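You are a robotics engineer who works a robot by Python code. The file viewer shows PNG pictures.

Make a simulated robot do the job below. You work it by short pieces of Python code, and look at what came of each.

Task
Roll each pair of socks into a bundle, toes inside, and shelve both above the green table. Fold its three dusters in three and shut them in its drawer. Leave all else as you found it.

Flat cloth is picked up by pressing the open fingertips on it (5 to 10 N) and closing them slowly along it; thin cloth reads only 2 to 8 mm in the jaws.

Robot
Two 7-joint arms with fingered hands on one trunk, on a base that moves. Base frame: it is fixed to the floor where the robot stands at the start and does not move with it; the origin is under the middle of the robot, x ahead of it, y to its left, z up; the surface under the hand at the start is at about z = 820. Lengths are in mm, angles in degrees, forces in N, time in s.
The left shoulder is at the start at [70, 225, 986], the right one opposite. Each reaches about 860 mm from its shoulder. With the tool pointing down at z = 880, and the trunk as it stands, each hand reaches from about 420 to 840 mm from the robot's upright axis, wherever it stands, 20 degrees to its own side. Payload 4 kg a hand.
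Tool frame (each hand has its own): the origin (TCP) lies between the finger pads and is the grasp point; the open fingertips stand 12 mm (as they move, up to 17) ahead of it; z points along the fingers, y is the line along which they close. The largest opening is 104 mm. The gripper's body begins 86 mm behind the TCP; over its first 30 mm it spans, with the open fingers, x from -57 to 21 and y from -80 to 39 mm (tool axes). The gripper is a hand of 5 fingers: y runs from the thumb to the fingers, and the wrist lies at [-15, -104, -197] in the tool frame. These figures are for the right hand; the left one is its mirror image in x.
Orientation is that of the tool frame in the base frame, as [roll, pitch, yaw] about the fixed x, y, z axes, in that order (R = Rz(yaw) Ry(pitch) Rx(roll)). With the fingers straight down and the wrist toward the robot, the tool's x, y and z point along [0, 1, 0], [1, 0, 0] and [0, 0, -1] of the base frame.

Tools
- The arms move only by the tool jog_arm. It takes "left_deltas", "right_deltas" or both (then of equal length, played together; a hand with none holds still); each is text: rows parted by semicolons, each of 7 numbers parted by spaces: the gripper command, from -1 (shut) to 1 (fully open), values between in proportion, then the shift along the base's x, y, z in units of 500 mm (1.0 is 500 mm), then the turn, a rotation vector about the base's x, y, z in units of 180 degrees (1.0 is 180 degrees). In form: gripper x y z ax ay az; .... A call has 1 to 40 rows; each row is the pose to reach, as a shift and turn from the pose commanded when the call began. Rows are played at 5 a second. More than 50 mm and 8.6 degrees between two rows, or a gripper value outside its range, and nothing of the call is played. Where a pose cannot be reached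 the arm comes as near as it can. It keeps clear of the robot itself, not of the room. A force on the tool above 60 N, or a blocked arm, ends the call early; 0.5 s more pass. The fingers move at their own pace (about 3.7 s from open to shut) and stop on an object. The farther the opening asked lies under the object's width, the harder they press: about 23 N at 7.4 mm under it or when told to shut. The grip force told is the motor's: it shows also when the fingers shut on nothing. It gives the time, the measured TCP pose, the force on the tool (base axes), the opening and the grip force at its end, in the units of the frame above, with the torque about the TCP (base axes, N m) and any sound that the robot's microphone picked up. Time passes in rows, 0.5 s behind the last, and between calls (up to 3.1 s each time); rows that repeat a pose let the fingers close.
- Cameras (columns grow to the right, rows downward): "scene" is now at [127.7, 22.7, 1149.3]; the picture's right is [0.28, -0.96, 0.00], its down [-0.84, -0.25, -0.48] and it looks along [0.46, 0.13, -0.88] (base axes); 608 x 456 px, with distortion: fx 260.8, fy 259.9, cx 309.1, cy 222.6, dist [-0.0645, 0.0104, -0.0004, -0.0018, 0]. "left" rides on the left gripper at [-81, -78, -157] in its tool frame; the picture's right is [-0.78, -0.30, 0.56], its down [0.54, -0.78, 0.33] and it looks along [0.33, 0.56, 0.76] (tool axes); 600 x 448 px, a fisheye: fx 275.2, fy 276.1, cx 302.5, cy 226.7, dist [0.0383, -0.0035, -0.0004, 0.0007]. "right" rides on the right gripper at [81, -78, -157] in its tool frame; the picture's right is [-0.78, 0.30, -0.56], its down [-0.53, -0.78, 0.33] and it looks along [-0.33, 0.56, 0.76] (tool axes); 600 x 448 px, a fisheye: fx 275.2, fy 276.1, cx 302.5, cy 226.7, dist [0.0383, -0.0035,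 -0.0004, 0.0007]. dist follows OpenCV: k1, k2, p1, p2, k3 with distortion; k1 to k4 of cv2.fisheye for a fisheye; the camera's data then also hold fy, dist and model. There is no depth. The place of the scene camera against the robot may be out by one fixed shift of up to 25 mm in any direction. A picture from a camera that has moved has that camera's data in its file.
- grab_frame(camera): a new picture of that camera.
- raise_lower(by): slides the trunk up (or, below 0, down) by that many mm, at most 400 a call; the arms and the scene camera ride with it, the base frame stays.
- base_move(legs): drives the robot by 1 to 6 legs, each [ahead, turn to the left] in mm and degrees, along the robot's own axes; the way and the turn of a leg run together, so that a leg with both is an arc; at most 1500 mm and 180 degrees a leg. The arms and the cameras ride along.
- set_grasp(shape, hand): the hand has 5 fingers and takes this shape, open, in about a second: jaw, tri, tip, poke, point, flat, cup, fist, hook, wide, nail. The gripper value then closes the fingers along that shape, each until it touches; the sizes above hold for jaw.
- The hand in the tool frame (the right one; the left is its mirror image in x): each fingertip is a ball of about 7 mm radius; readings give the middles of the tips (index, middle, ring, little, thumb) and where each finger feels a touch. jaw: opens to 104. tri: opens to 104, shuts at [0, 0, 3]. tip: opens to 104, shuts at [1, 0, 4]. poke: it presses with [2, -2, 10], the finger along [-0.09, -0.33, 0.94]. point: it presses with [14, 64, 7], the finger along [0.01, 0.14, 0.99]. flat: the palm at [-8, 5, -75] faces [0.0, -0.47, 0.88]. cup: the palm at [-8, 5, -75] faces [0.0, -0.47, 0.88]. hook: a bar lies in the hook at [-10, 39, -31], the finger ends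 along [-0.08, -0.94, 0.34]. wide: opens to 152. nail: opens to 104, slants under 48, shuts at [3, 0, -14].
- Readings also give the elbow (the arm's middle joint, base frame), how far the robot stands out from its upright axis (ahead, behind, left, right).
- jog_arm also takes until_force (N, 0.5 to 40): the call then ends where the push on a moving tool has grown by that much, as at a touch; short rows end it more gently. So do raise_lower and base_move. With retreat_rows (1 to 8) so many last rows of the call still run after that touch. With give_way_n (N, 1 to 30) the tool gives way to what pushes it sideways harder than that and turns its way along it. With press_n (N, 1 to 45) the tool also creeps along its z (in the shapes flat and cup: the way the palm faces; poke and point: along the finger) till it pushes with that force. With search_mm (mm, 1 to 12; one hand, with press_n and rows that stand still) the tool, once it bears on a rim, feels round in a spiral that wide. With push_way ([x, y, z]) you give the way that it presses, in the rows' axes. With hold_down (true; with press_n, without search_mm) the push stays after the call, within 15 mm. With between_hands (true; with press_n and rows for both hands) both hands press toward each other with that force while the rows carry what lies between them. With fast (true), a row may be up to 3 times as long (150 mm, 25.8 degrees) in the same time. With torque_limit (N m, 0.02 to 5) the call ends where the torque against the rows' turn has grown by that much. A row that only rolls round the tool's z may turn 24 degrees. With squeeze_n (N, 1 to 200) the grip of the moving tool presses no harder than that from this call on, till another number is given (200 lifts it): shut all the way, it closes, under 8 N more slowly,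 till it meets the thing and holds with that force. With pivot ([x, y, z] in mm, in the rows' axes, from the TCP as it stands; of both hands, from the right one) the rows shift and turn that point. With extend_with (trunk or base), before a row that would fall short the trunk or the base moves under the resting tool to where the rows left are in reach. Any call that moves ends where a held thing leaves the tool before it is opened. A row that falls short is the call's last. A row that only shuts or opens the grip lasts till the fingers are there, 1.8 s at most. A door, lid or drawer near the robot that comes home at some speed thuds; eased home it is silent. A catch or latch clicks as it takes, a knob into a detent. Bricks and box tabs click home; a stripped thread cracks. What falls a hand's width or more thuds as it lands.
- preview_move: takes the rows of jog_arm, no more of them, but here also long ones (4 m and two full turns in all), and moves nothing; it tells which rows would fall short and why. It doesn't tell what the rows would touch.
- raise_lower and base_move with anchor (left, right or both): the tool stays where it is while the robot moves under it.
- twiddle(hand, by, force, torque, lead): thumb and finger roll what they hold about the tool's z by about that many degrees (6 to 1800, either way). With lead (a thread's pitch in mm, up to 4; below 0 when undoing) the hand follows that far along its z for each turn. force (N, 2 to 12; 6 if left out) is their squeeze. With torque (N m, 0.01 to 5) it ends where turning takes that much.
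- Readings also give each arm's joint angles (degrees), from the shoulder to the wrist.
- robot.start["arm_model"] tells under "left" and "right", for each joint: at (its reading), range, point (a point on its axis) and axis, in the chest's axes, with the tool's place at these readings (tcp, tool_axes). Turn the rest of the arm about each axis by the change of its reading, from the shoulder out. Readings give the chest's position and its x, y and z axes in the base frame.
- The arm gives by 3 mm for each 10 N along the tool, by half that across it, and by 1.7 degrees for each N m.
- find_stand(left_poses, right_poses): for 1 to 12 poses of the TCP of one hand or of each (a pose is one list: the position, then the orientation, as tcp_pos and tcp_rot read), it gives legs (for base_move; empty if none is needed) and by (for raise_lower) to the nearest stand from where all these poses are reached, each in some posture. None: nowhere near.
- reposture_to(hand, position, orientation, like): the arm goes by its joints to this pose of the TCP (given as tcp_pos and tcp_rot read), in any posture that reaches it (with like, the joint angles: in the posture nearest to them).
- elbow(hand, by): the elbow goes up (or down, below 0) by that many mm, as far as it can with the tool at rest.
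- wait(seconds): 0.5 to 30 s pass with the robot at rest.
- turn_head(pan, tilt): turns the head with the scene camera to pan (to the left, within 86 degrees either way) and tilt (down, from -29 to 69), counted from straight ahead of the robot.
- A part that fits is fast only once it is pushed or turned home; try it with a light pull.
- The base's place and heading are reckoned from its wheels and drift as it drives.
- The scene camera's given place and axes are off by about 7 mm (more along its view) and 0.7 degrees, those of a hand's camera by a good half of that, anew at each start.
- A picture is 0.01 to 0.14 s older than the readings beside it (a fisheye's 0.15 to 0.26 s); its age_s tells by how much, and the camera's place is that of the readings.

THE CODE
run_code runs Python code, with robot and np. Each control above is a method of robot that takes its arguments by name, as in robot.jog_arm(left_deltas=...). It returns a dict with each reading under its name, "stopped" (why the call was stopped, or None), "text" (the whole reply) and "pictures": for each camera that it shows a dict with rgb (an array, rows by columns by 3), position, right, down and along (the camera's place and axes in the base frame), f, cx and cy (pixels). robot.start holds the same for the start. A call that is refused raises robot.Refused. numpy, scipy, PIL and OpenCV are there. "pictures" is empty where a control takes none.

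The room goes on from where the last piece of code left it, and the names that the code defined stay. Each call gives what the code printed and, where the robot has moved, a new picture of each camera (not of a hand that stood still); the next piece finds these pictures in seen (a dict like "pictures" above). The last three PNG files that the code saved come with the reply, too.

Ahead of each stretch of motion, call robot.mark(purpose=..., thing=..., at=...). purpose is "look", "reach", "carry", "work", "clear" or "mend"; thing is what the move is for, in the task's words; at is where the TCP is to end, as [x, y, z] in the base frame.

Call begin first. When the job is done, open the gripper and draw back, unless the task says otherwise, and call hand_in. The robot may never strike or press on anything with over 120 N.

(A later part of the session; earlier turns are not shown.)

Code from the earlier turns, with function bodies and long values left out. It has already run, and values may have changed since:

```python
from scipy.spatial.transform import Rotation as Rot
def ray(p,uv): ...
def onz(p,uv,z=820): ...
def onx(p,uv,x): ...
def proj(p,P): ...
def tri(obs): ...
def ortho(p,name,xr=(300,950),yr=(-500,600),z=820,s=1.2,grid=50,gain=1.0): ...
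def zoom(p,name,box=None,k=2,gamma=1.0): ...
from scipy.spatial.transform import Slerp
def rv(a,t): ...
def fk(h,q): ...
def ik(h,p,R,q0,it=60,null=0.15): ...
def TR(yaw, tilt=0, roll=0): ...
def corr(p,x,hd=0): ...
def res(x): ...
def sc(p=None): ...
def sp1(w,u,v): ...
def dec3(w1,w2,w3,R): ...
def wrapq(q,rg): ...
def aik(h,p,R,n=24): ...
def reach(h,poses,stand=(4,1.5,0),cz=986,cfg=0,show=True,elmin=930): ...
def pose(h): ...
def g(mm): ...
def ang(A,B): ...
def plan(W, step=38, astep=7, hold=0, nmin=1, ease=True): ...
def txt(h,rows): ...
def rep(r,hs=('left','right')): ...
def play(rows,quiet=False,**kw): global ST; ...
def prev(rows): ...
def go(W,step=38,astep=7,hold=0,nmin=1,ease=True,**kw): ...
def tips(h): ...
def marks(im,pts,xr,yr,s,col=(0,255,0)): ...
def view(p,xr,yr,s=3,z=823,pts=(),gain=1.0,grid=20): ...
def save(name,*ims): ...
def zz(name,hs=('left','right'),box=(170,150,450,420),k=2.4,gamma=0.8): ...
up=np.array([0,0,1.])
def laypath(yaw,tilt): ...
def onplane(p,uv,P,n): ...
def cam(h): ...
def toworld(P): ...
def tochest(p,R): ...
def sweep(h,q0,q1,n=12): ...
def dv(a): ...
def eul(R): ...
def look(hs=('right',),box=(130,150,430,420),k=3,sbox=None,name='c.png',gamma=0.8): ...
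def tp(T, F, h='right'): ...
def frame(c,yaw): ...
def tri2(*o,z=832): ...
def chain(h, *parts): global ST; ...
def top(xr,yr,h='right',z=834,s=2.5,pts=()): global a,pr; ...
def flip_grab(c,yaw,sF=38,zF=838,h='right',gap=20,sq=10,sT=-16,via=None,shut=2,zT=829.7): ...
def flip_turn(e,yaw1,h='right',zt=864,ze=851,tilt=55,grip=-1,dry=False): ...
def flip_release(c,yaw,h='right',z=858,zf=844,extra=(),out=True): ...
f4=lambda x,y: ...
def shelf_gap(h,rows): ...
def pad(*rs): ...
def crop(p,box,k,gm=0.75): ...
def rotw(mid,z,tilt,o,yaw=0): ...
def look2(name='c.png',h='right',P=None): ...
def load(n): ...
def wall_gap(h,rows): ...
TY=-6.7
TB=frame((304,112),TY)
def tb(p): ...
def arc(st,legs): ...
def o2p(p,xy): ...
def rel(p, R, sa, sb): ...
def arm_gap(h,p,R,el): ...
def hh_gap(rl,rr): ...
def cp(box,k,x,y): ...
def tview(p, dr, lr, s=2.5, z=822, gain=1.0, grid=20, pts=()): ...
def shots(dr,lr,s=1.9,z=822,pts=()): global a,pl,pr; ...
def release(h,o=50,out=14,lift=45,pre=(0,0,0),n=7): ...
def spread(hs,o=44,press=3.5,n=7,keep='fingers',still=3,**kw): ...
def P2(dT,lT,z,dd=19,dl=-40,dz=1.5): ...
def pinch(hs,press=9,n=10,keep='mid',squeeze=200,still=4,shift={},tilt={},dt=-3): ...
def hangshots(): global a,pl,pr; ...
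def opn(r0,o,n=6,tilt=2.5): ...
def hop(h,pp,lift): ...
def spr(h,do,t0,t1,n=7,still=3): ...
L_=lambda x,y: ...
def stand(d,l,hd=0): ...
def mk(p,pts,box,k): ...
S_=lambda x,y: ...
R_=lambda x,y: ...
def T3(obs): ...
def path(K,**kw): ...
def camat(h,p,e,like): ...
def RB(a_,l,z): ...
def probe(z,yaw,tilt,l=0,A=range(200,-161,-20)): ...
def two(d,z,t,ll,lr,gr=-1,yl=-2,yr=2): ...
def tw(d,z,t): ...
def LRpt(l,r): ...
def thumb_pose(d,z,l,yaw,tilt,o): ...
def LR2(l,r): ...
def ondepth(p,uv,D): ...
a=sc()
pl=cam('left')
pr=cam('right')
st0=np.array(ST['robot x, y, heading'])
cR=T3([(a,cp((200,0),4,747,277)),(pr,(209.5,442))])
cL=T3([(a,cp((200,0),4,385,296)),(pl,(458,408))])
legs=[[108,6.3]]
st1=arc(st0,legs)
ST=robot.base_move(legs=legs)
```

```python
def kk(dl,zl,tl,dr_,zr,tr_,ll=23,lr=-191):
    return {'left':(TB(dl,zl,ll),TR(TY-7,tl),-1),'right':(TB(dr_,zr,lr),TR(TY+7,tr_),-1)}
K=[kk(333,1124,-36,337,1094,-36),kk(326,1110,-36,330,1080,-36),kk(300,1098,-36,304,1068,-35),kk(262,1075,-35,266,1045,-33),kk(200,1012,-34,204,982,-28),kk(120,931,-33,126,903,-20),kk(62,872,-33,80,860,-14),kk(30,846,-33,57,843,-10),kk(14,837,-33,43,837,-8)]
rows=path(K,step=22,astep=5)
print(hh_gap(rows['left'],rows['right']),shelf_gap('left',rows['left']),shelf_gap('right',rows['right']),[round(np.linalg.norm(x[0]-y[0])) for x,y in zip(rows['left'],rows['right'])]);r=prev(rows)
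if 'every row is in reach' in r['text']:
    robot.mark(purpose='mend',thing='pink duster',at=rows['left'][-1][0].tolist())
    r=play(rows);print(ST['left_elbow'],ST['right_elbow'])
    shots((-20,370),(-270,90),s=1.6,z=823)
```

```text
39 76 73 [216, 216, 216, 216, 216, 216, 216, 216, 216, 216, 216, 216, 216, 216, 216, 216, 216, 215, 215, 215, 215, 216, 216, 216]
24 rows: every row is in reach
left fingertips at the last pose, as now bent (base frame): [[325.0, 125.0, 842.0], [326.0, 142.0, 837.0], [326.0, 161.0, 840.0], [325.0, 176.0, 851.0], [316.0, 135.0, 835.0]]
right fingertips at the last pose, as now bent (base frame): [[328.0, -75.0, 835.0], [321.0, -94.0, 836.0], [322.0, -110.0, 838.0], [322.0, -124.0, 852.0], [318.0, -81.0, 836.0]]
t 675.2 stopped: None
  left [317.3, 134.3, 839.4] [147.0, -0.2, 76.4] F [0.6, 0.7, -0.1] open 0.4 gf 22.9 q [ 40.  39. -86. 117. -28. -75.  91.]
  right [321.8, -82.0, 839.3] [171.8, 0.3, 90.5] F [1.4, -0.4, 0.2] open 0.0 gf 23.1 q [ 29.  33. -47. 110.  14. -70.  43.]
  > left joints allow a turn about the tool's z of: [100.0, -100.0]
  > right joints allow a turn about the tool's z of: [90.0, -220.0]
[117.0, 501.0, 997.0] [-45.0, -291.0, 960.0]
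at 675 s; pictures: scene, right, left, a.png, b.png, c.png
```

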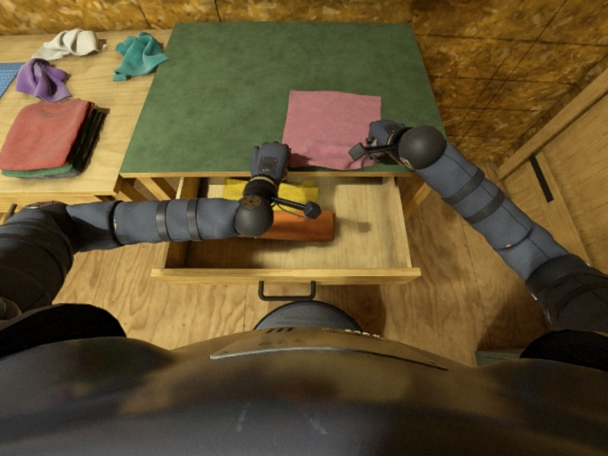

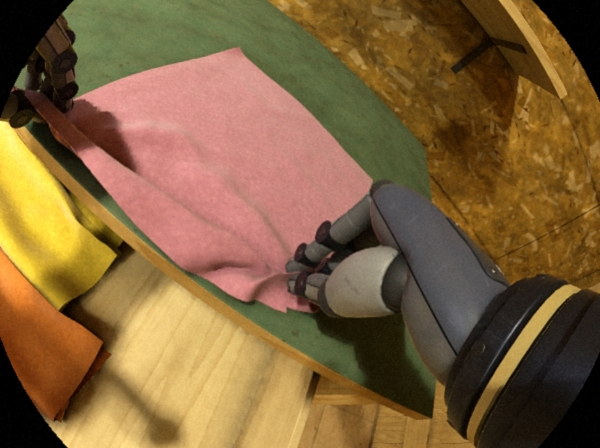

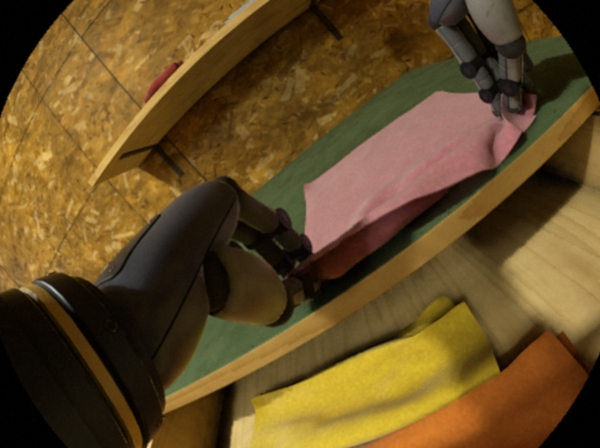

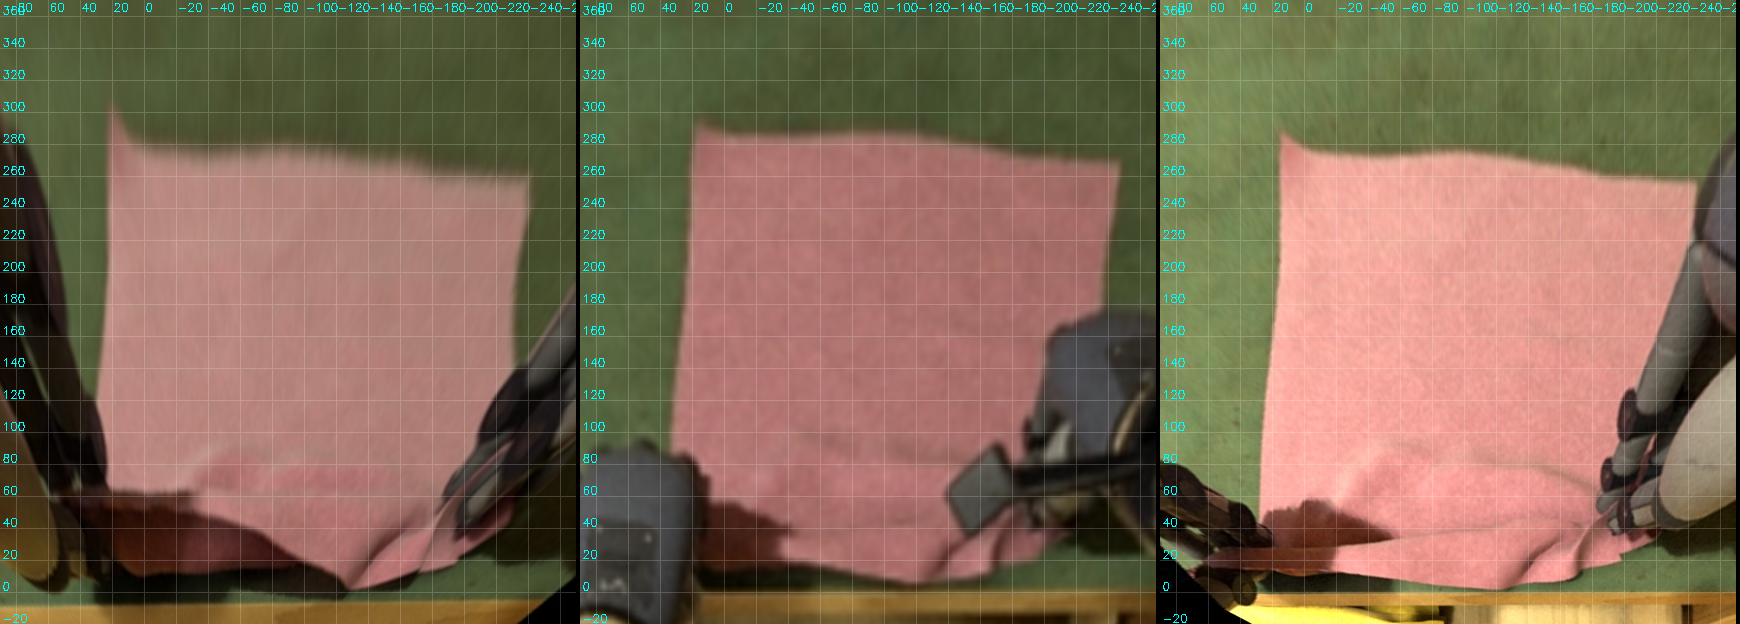

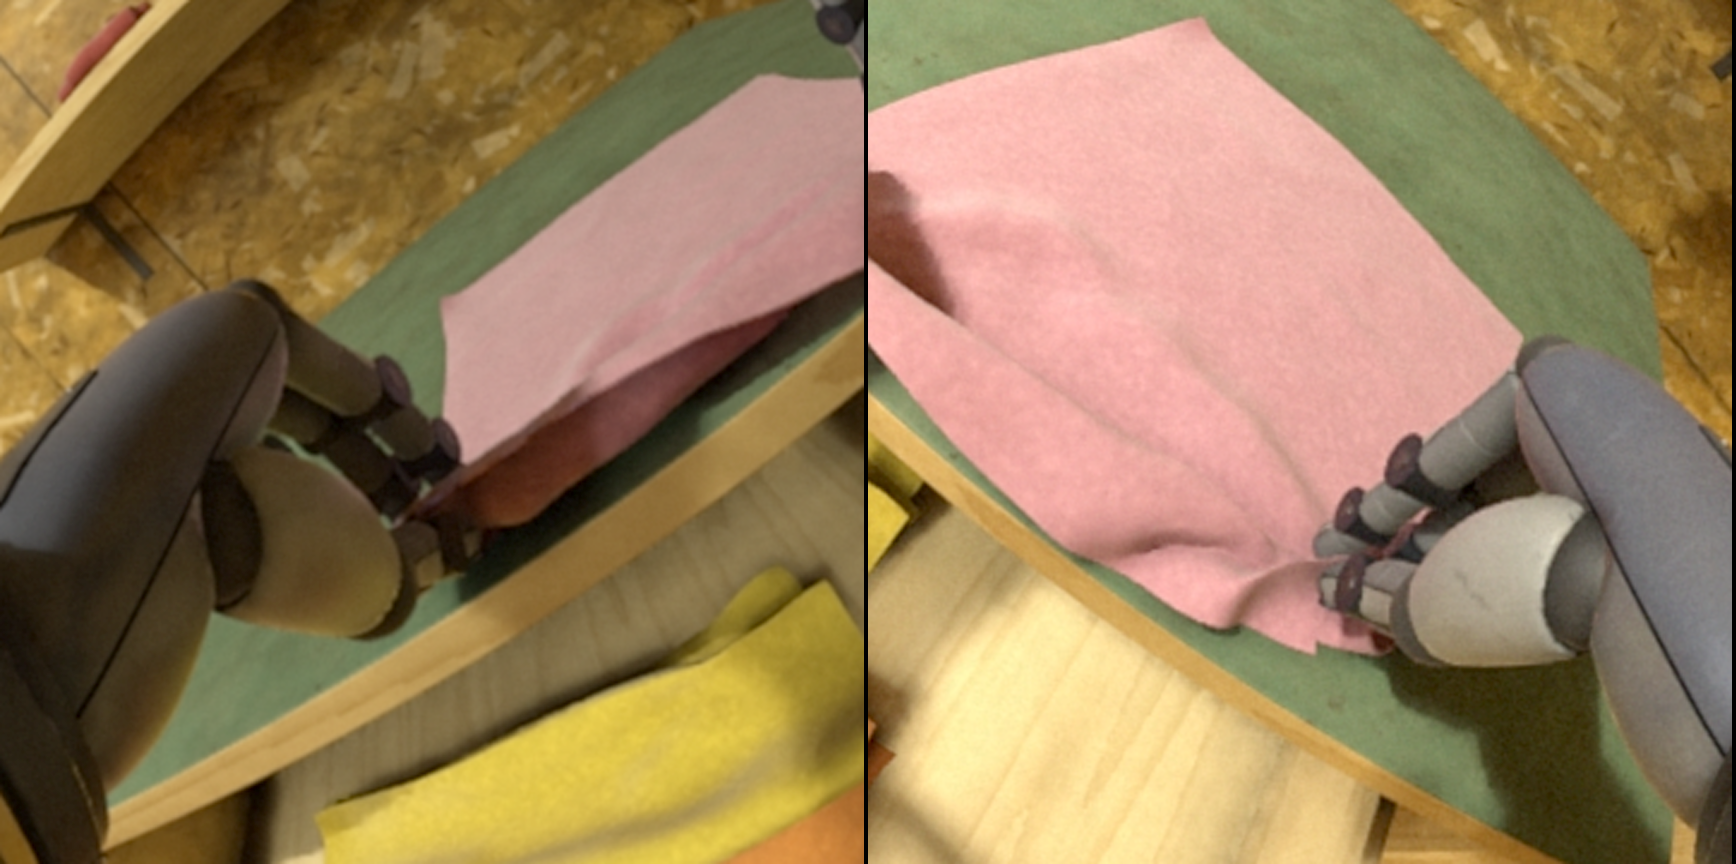

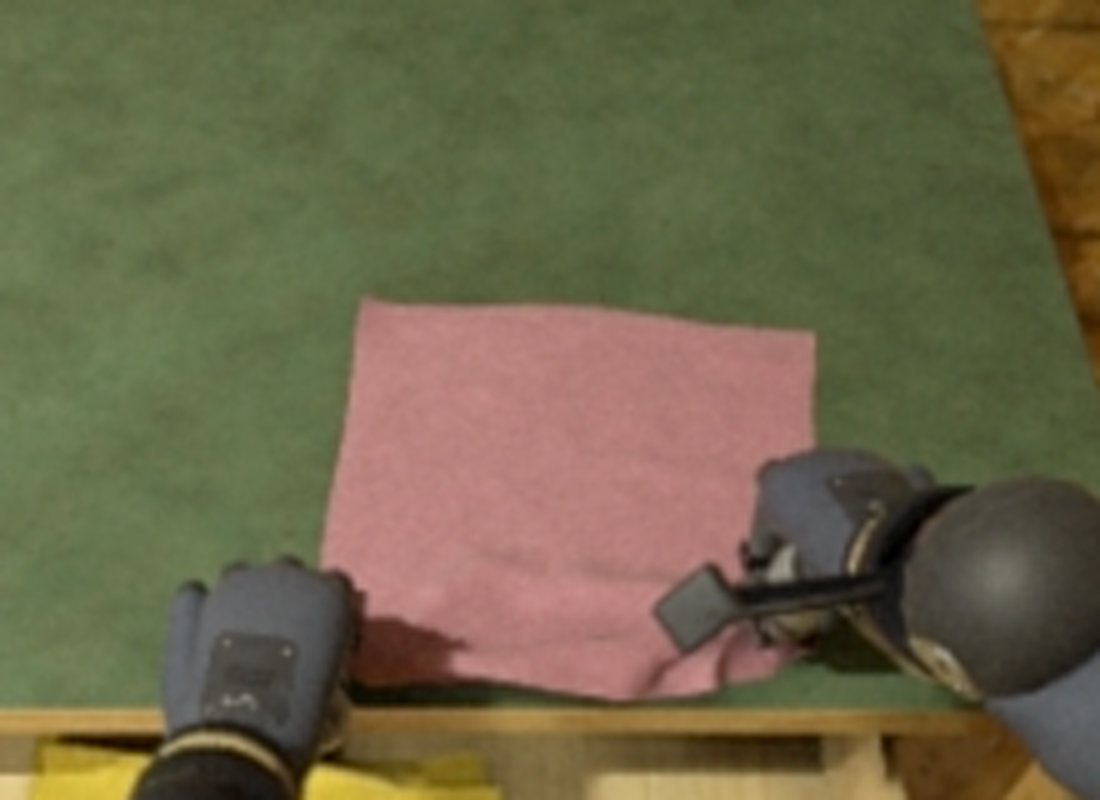

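```python
pL,RL=pose('left');pR,RR=pose('right');f=dv(TY)
rl=chain('left',([(pL+up*6+f*2,RL,g(16)),(pL+up*10-f*12,RL,g(30))],dict(nmin=5,ease=False)),
  ([(pL+up*22-f*30,RL,g(38)),(pL+up*62-f*18,TR(TY-7,-26),g(48)),(TB(95,905,14),TR(TY-7,-11),g(62)),(TB(172,872,8),TR(TY-7,-1.2),g(68))],dict(step=24,astep=5.5)))
rr=chain('right',([(pR+up*2-f*4,RR,g(16)),(pR+up*7-f*9,RR,g(34))],dict(nmin=5,ease=False)),
  ([(pR+up*24-f*10,RR,g(42)),(pR+up*58+f*8,TR(TY+5,-6),g(50)),(TB(105,900,-207),TR(TY+2,-3),g(62)),(TB(154,872,-216),TR(TY-1,-1.2),g(68))],dict(step=19,astep=5.5)))
print(len(rl),len(rr));rl,rr=pad(rl,rr)
print([hh_gap([x],[y]) for x,y in zip(rl,rr)]);r=prev({'left':rl,'right':rr})
if 'every row is in reach' in r['text'] and hh_gap(rl,rr)>8:
    robot.mark(purpose='reach',thing='pink duster',at=rl[-1][0].tolist())
    r=play({'left':rl,'right':rr})
    shots((-30,330),(-280,80),s=1.6,z=823)
```

```text
17 16
[73, 71, 70, 73, 77, 85, 87, 79, 73, 65, 56, 47, 38, 32, 25, 21, 19]
17 rows: every row is in reach
left fingertips at the last pose, as now bent (base frame): [[484.0, 91.0, 869.0], [483.0, 108.0, 867.0], [485.0, 126.0, 872.0], [490.0, 140.0, 884.0], [473.0, 101.0, 871.0]]
right fingertips at the last pose, as now bent (base frame): [[440.0, -114.0, 867.0], [429.0, -132.0, 869.0], [428.0, -148.0, 871.0], [428.0, -162.0, 884.0], [429.0, -119.0, 869.0]]
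t 679.0 stopped: None
  left [475.9, 99.4, 872.0] [178.8, 0.5, 76.3] F [-1.2, -0.2, -1.1] open 69.2 gf 0.2 q [ 64.  23. -72.  78.  35. -66.  53.]
  right [431.5, -120.6, 872.0] [178.8, -0.3, 82.1] F [-1.3, -0.1, 0.5] open 67.3 gf 0.1 q [ 46.  22. -43.  83.  24. -74.  36.]
  > left joints allow a turn about the tool's z of: [90.0, -90.0]
  > right joints allow a turn about the tool's z of: [100.0, -100.0]
at 679 s; pictures: scene, right, left, a.png, b.png, c.png
```

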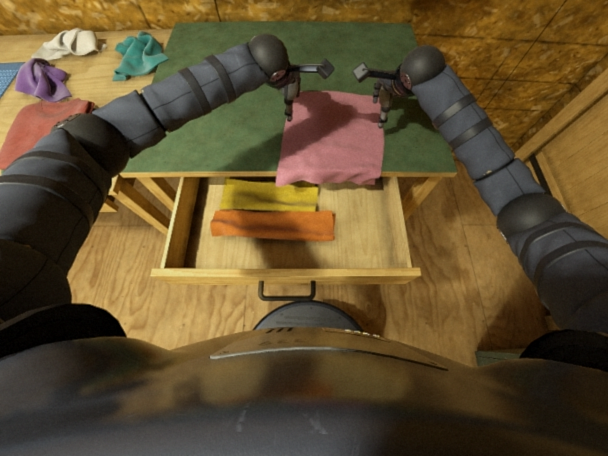

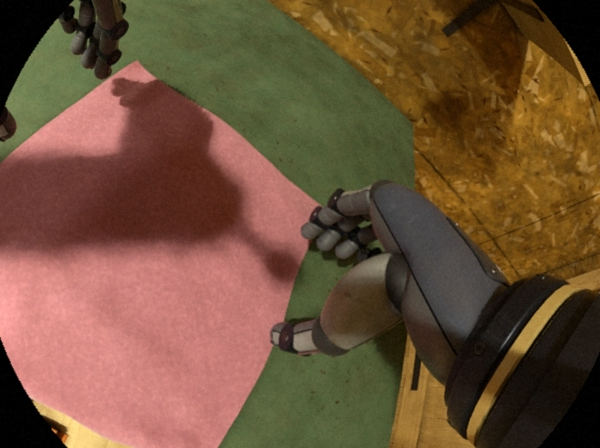

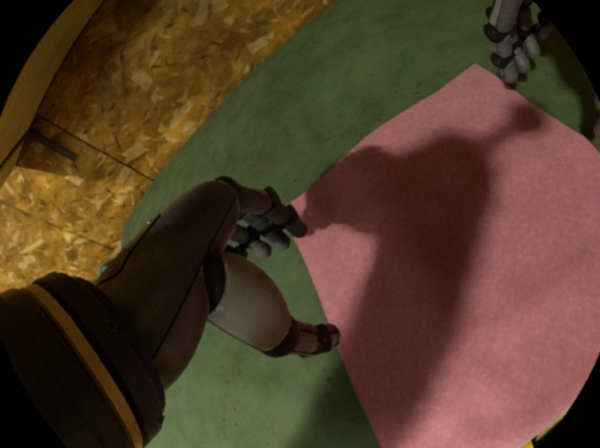

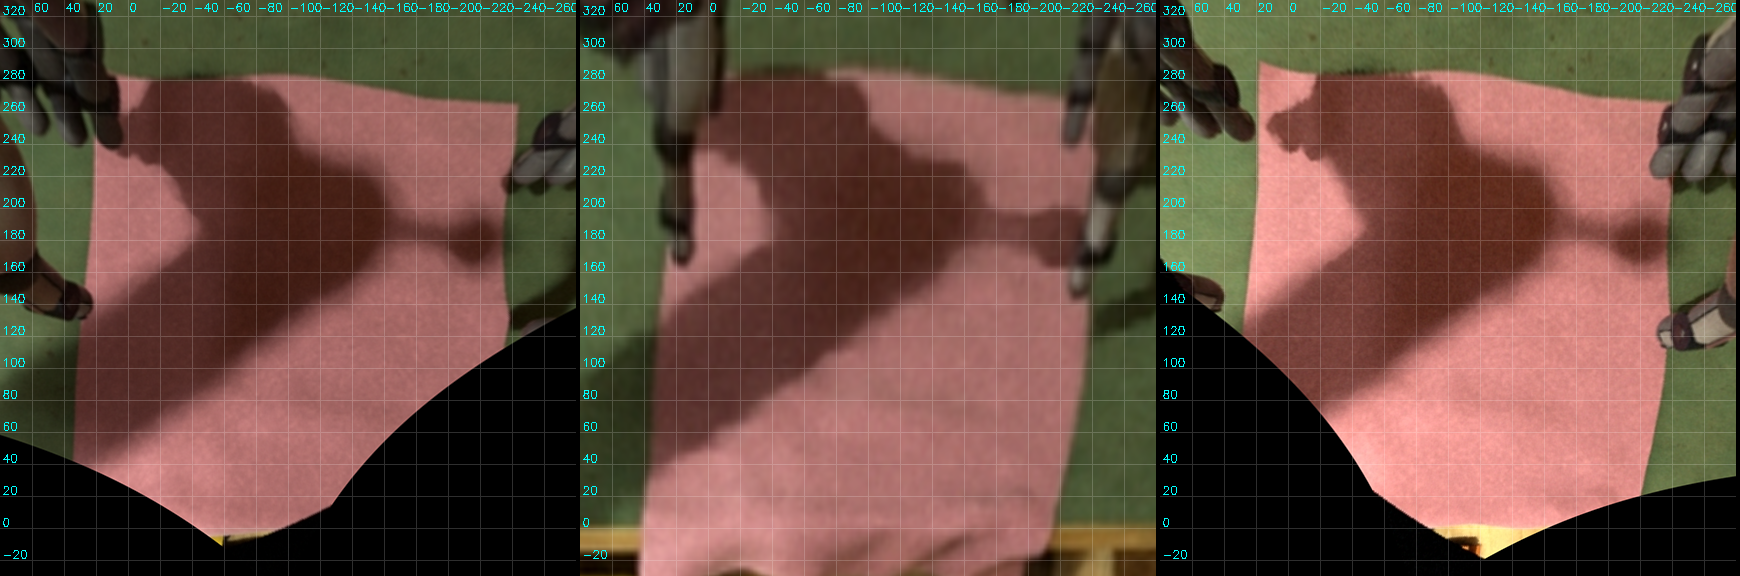

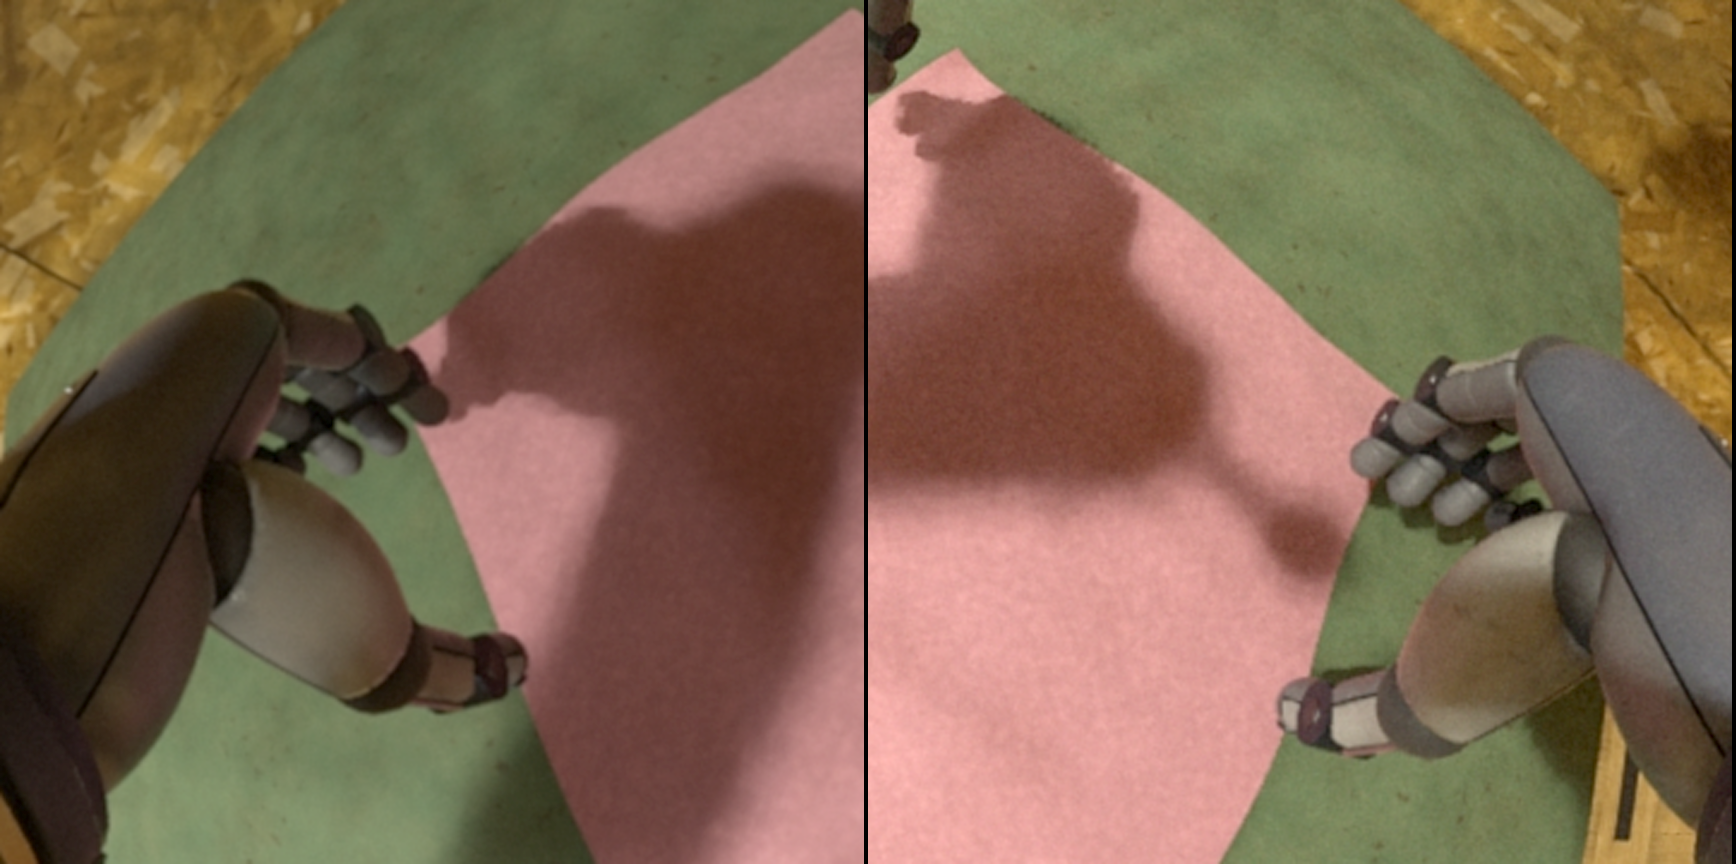

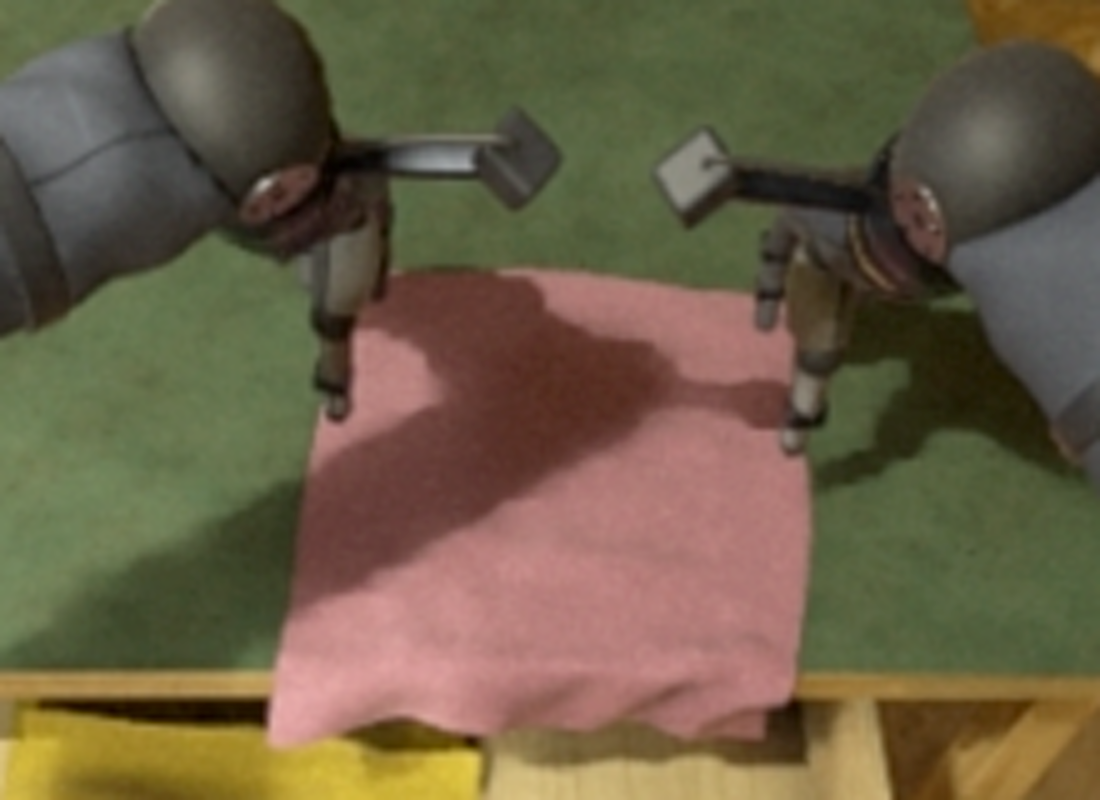

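```python
W={'left':[(TB(185,836,6.5),TR(TY-6.5,-1.2),g(68))],'right':[(TB(165,836,-220),TR(TY-0.5,-1.2),g(68))]}
rows=plan(W,step=12,nmin=4)
print(hh_gap(rows['left'],rows['right']))
robot.mark(purpose='reach',thing='pink duster',at=rows['left'][-1][0].tolist())
r=play(rows,quiet=True)
print({h:[tb(x).tolist() for x in tips(h)[[0,1,4]]] for h in rows})
robot.mark(purpose='work',thing='pink duster',at=rows['left'][-1][0].tolist())
r=pinch(['left','right'],press=9.5,n=11)
print({h:(tb(pose(h)[0]).tolist(),tips(h)[[0,1,4],2].round(1)) for h in rows})
shots((-30,330),(-280,80),s=1.6,z=823)
```

```text
21
{'left': [[225.3, -4.8], [226.9, 12.7], [143.6, 10.6]], 'right': [[206.4, -215.0], [206.3, -231.5], [124.0, -219.2]]}
{'left': (array([829. , 828.9, 828.4]), 8.9), 'right': (array([829.6, 829.3, 828.4]), 7.2)}
t 685.5 stopped: None
  left [488.9, 96.7, 830.4] [174.8, 0.1, 76.5] F [-1.0, 4.2, 12.0] open 9.1 gf 22.7 q [ 59.  20. -73.  72.  28. -58.  55.]
  right [442.2, -124.4, 830.6] [175.0, 0.1, 82.9] F [-0.3, 0.8, 10.0] open 7.6 gf 22.5 q [ 43.  21. -44.  78.  19. -64.  36.]
  > left_mean force: [-0.84, 2.93, 9.84]
  > right_mean force: [-0.3, 1.14, 9.21]
  > left joints allow a turn about the tool's z of: [80.0, -80.0]
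  > right joints allow a turn about the tool's z of: [100.0, -90.0]
{'left': ([185.4, 6.4], array([827.7, 829.7, 831.4])), 'right': ([164.8, -218.7], array([828. , 828.2, 830.4]))}
at 685 s; pictures: scene, right, left, a.png, b.png, c.png
```

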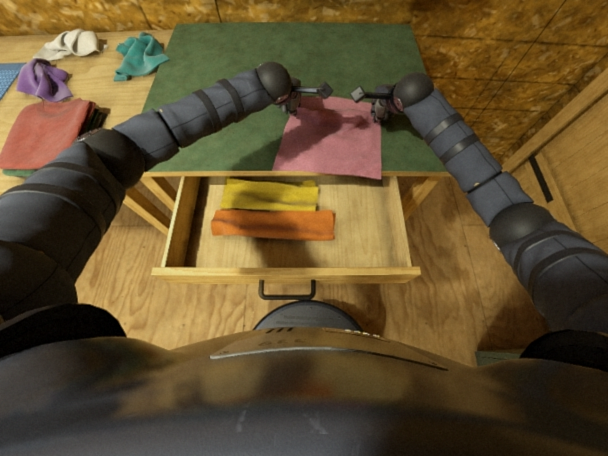

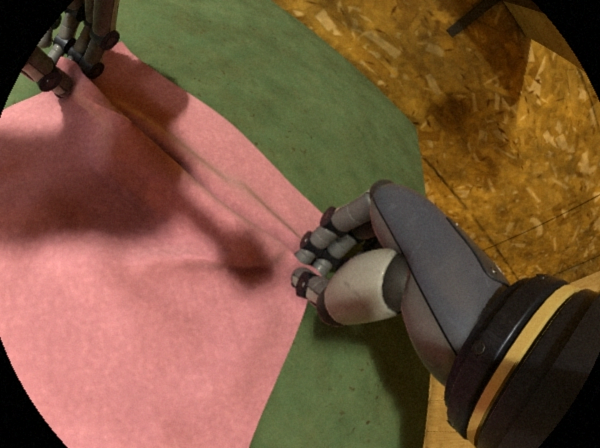

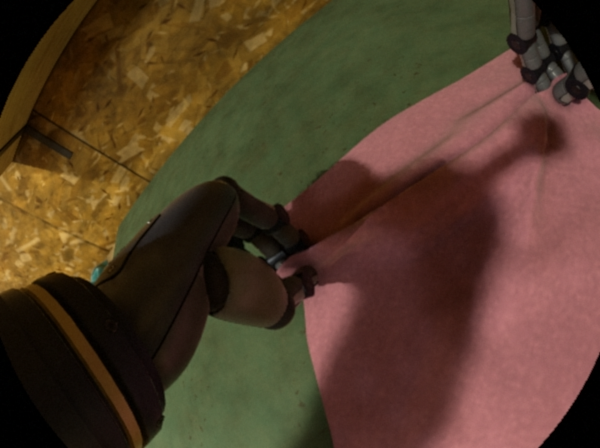

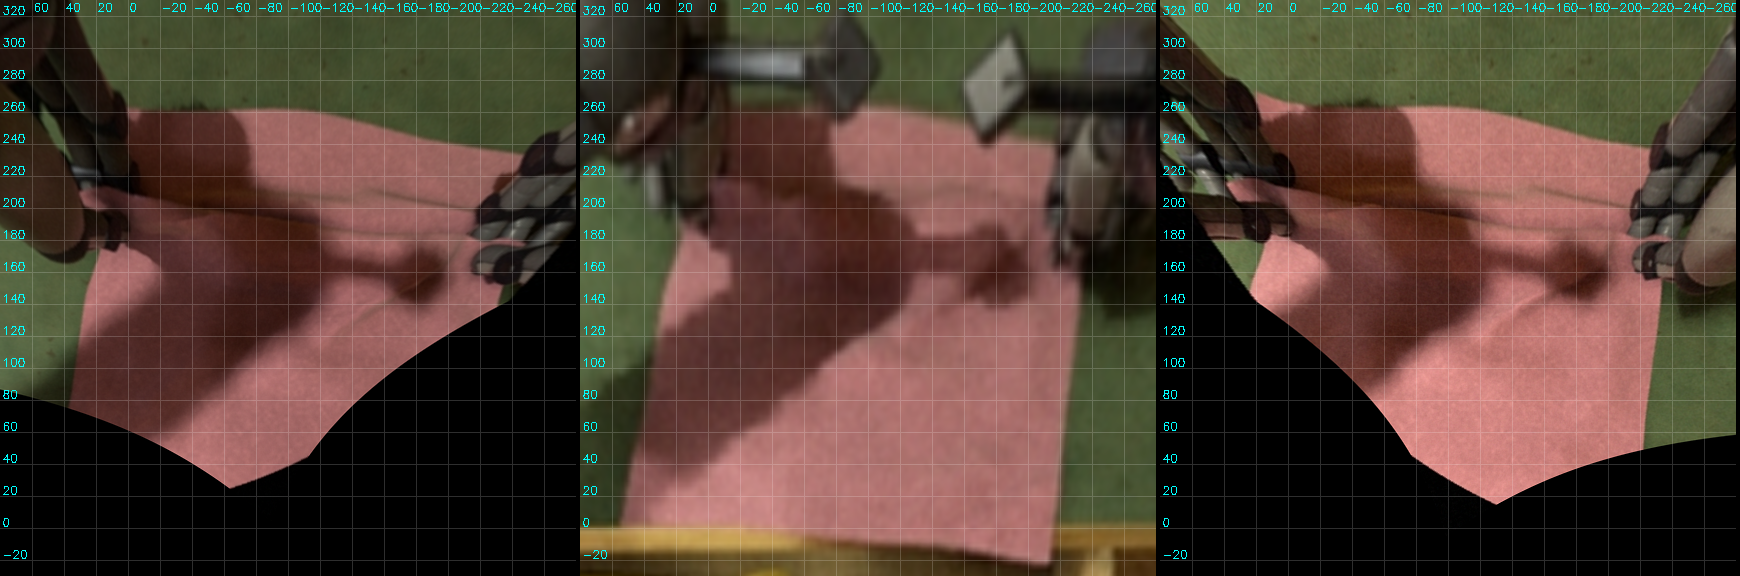

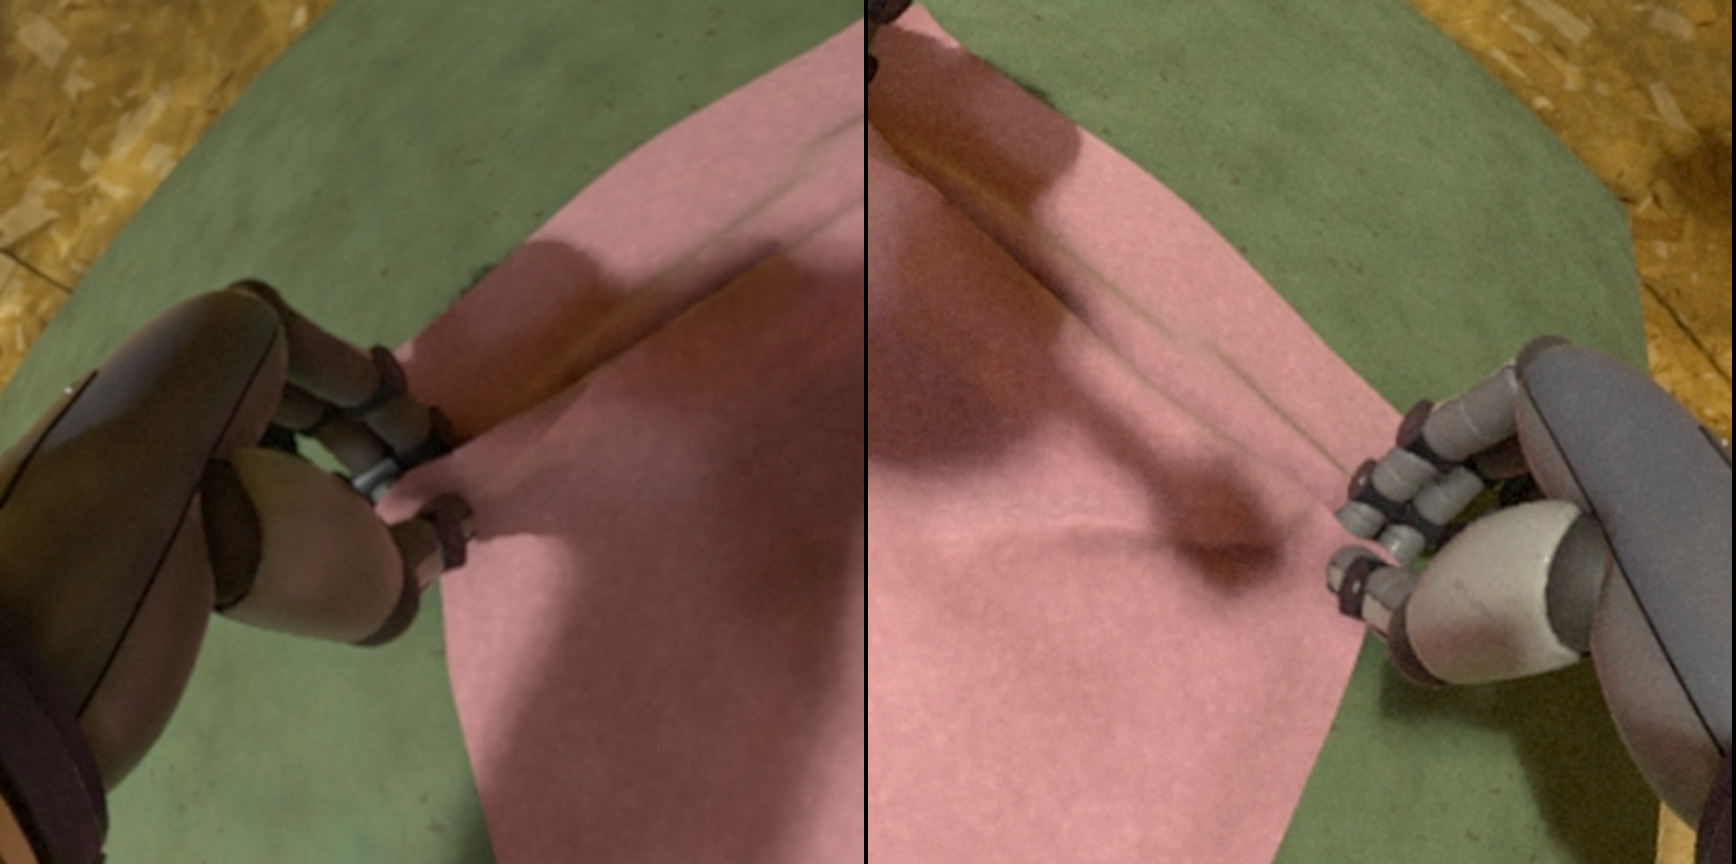

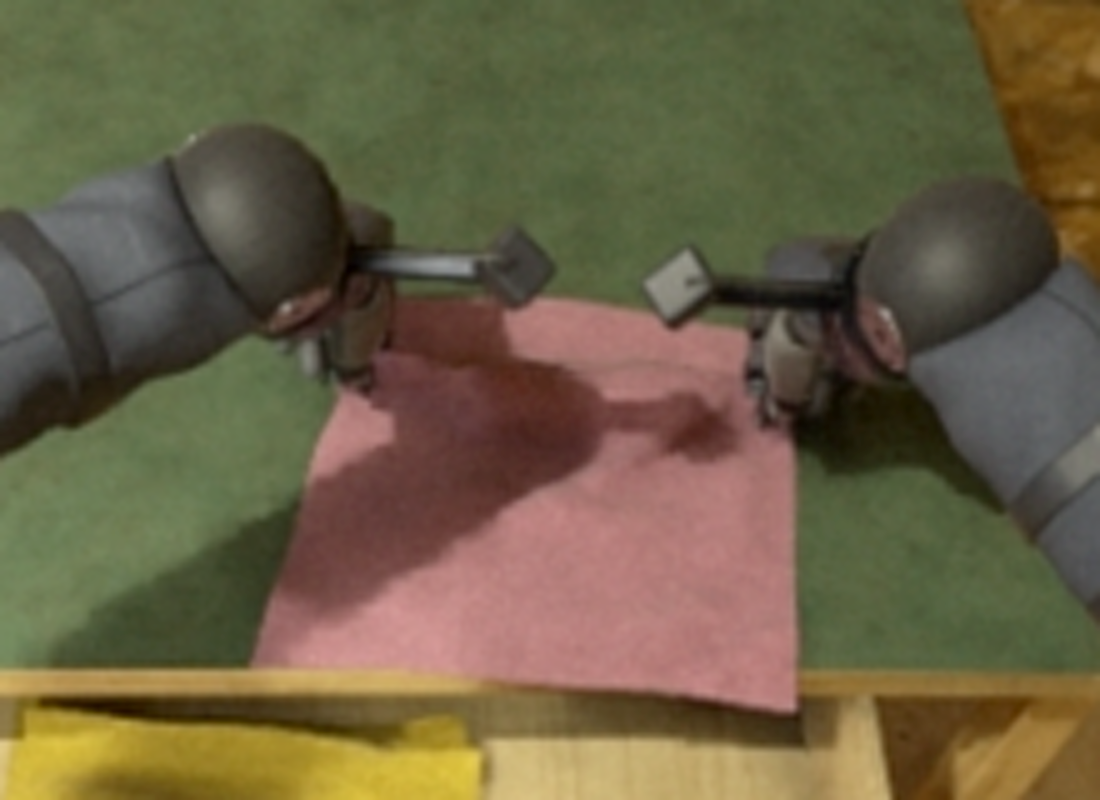

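```python
st0=np.array(ST['robot x, y, heading']);legs=[[-145,1.8]];st1=arc(st0,legs);print(st1,tb([*st1[:2],0]))
tg=two(-30,1043,-10,30,-196,yl=-3,yr=3)
pre={h:rel(tg[h][0],tg[h][1],st0,st1) for h in tg}
for h in pre: print(h,tb(pre[h][0]),np.round(eul(pre[h][1])))
W={}
for h in pre:
    p,R=pose(h);S=Slerp([0,1],Rot.from_matrix([R,pre[h][1]]));q=pre[h][0]
    W[h]=[]
    for kz,kx,kr in ((0.12,0.02,0.03),(0.4,0.28,0.3),(0.72,0.68,0.7),(1,1,1)):
        x=p+(q-p)*kx;x[2]=p[2]+(q[2]-p[2])*kz;W[h].append((x,S(kr).as_matrix(),-1))
rows=plan(W,step=20,astep=5)
print(hh_gap(rows['left'],rows['right']),[round(np.linalg.norm(x[0]-y[0])) for x,y in zip(rows['left'],rows['right'])]);r=prev(rows)
if 'every row is in reach' in r['text']:
    robot.mark(purpose='carry',thing='pink duster',at=tg['left'][0].tolist())
    r=play(rows)
    if not r['stopped'] and min(ST['left_opening'],ST['right_opening'])>0.8:
        ST=robot.base_move(legs=legs);rep(ST)
        print(ST['robot x, y, heading'],tb(ST['chest position']),ST['chest position'][2],tb(pose('left')[0]),tb(pose('right')[0]))
    print(hangshots())
```

```text
[-336.   157.4   -8. ] [-641.   -29.6]
left [116.5   5.2] [170.   0.  78.]
right [ 109.4 -220.7] [170.   0.  84.]
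23 [226, 226, 226, 226, 226, 226, 226, 226, 226, 226, 226, 226, 226]
13 rows: every row is in reach
left fingertips at the last pose, as now bent (base frame): [[432.0, 95.0, 1031.0], [432.0, 113.0, 1032.0], [434.0, 130.0, 1034.0], [438.0, 143.0, 1046.0], [420.0, 102.0, 1033.0]]
right fingertips at the last pose, as now bent (base frame): [[401.0, -117.0, 1033.0], [397.0, -133.0, 1033.0], [392.0, -150.0, 1035.0], [390.0, -165.0, 1048.0], [388.0, -120.0, 1034.0]]
t 688.7 stopped: None
  left [421.2, 103.8, 1032.0] [170.8, -0.6, 78.8] F [-1.0, 1.2, -2.5] open 3.4 gf 23.4 q [ 72.  28. -66. 103.  35. -88.  61.]
  right [387.0, -121.1, 1034.3] [170.8, 0.3, 84.4] F [0.6, -1.4, -0.3] open 6.8 gf 23.3 q [ 53.  28. -37. 106.  29. -92.  37.]
  > left joints allow a turn about the tool's z of: [200.0, -130.0]
  > right joints allow a turn about the tool's z of: [40.0, -190.0]
t 690.5 stopped: None
  left [282.2, 146.6, 1030.4] [170.9, -0.6, 80.7] F [0.0, 1.2, 0.1] open 3.4 gf 22.5 q [ 72.  28. -66. 103.  35. -88.  61.]
  right [256.2, -79.5, 1032.5] [170.9, 0.2, 86.5] F [-1.2, 0.0, 0.3] open 6.8 gf 22.6 q [ 53.  28. -37. 106.  28. -92.  37.]
[-337.1, 155.9, -7.6] [-639.5  -32.3] 1200.0 [-25.7  31.8] [ -25.1 -195.8]
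(np.int64(209), np.int64(0))
at 692 s; pictures: scene, right, left, c.png, b.png
```

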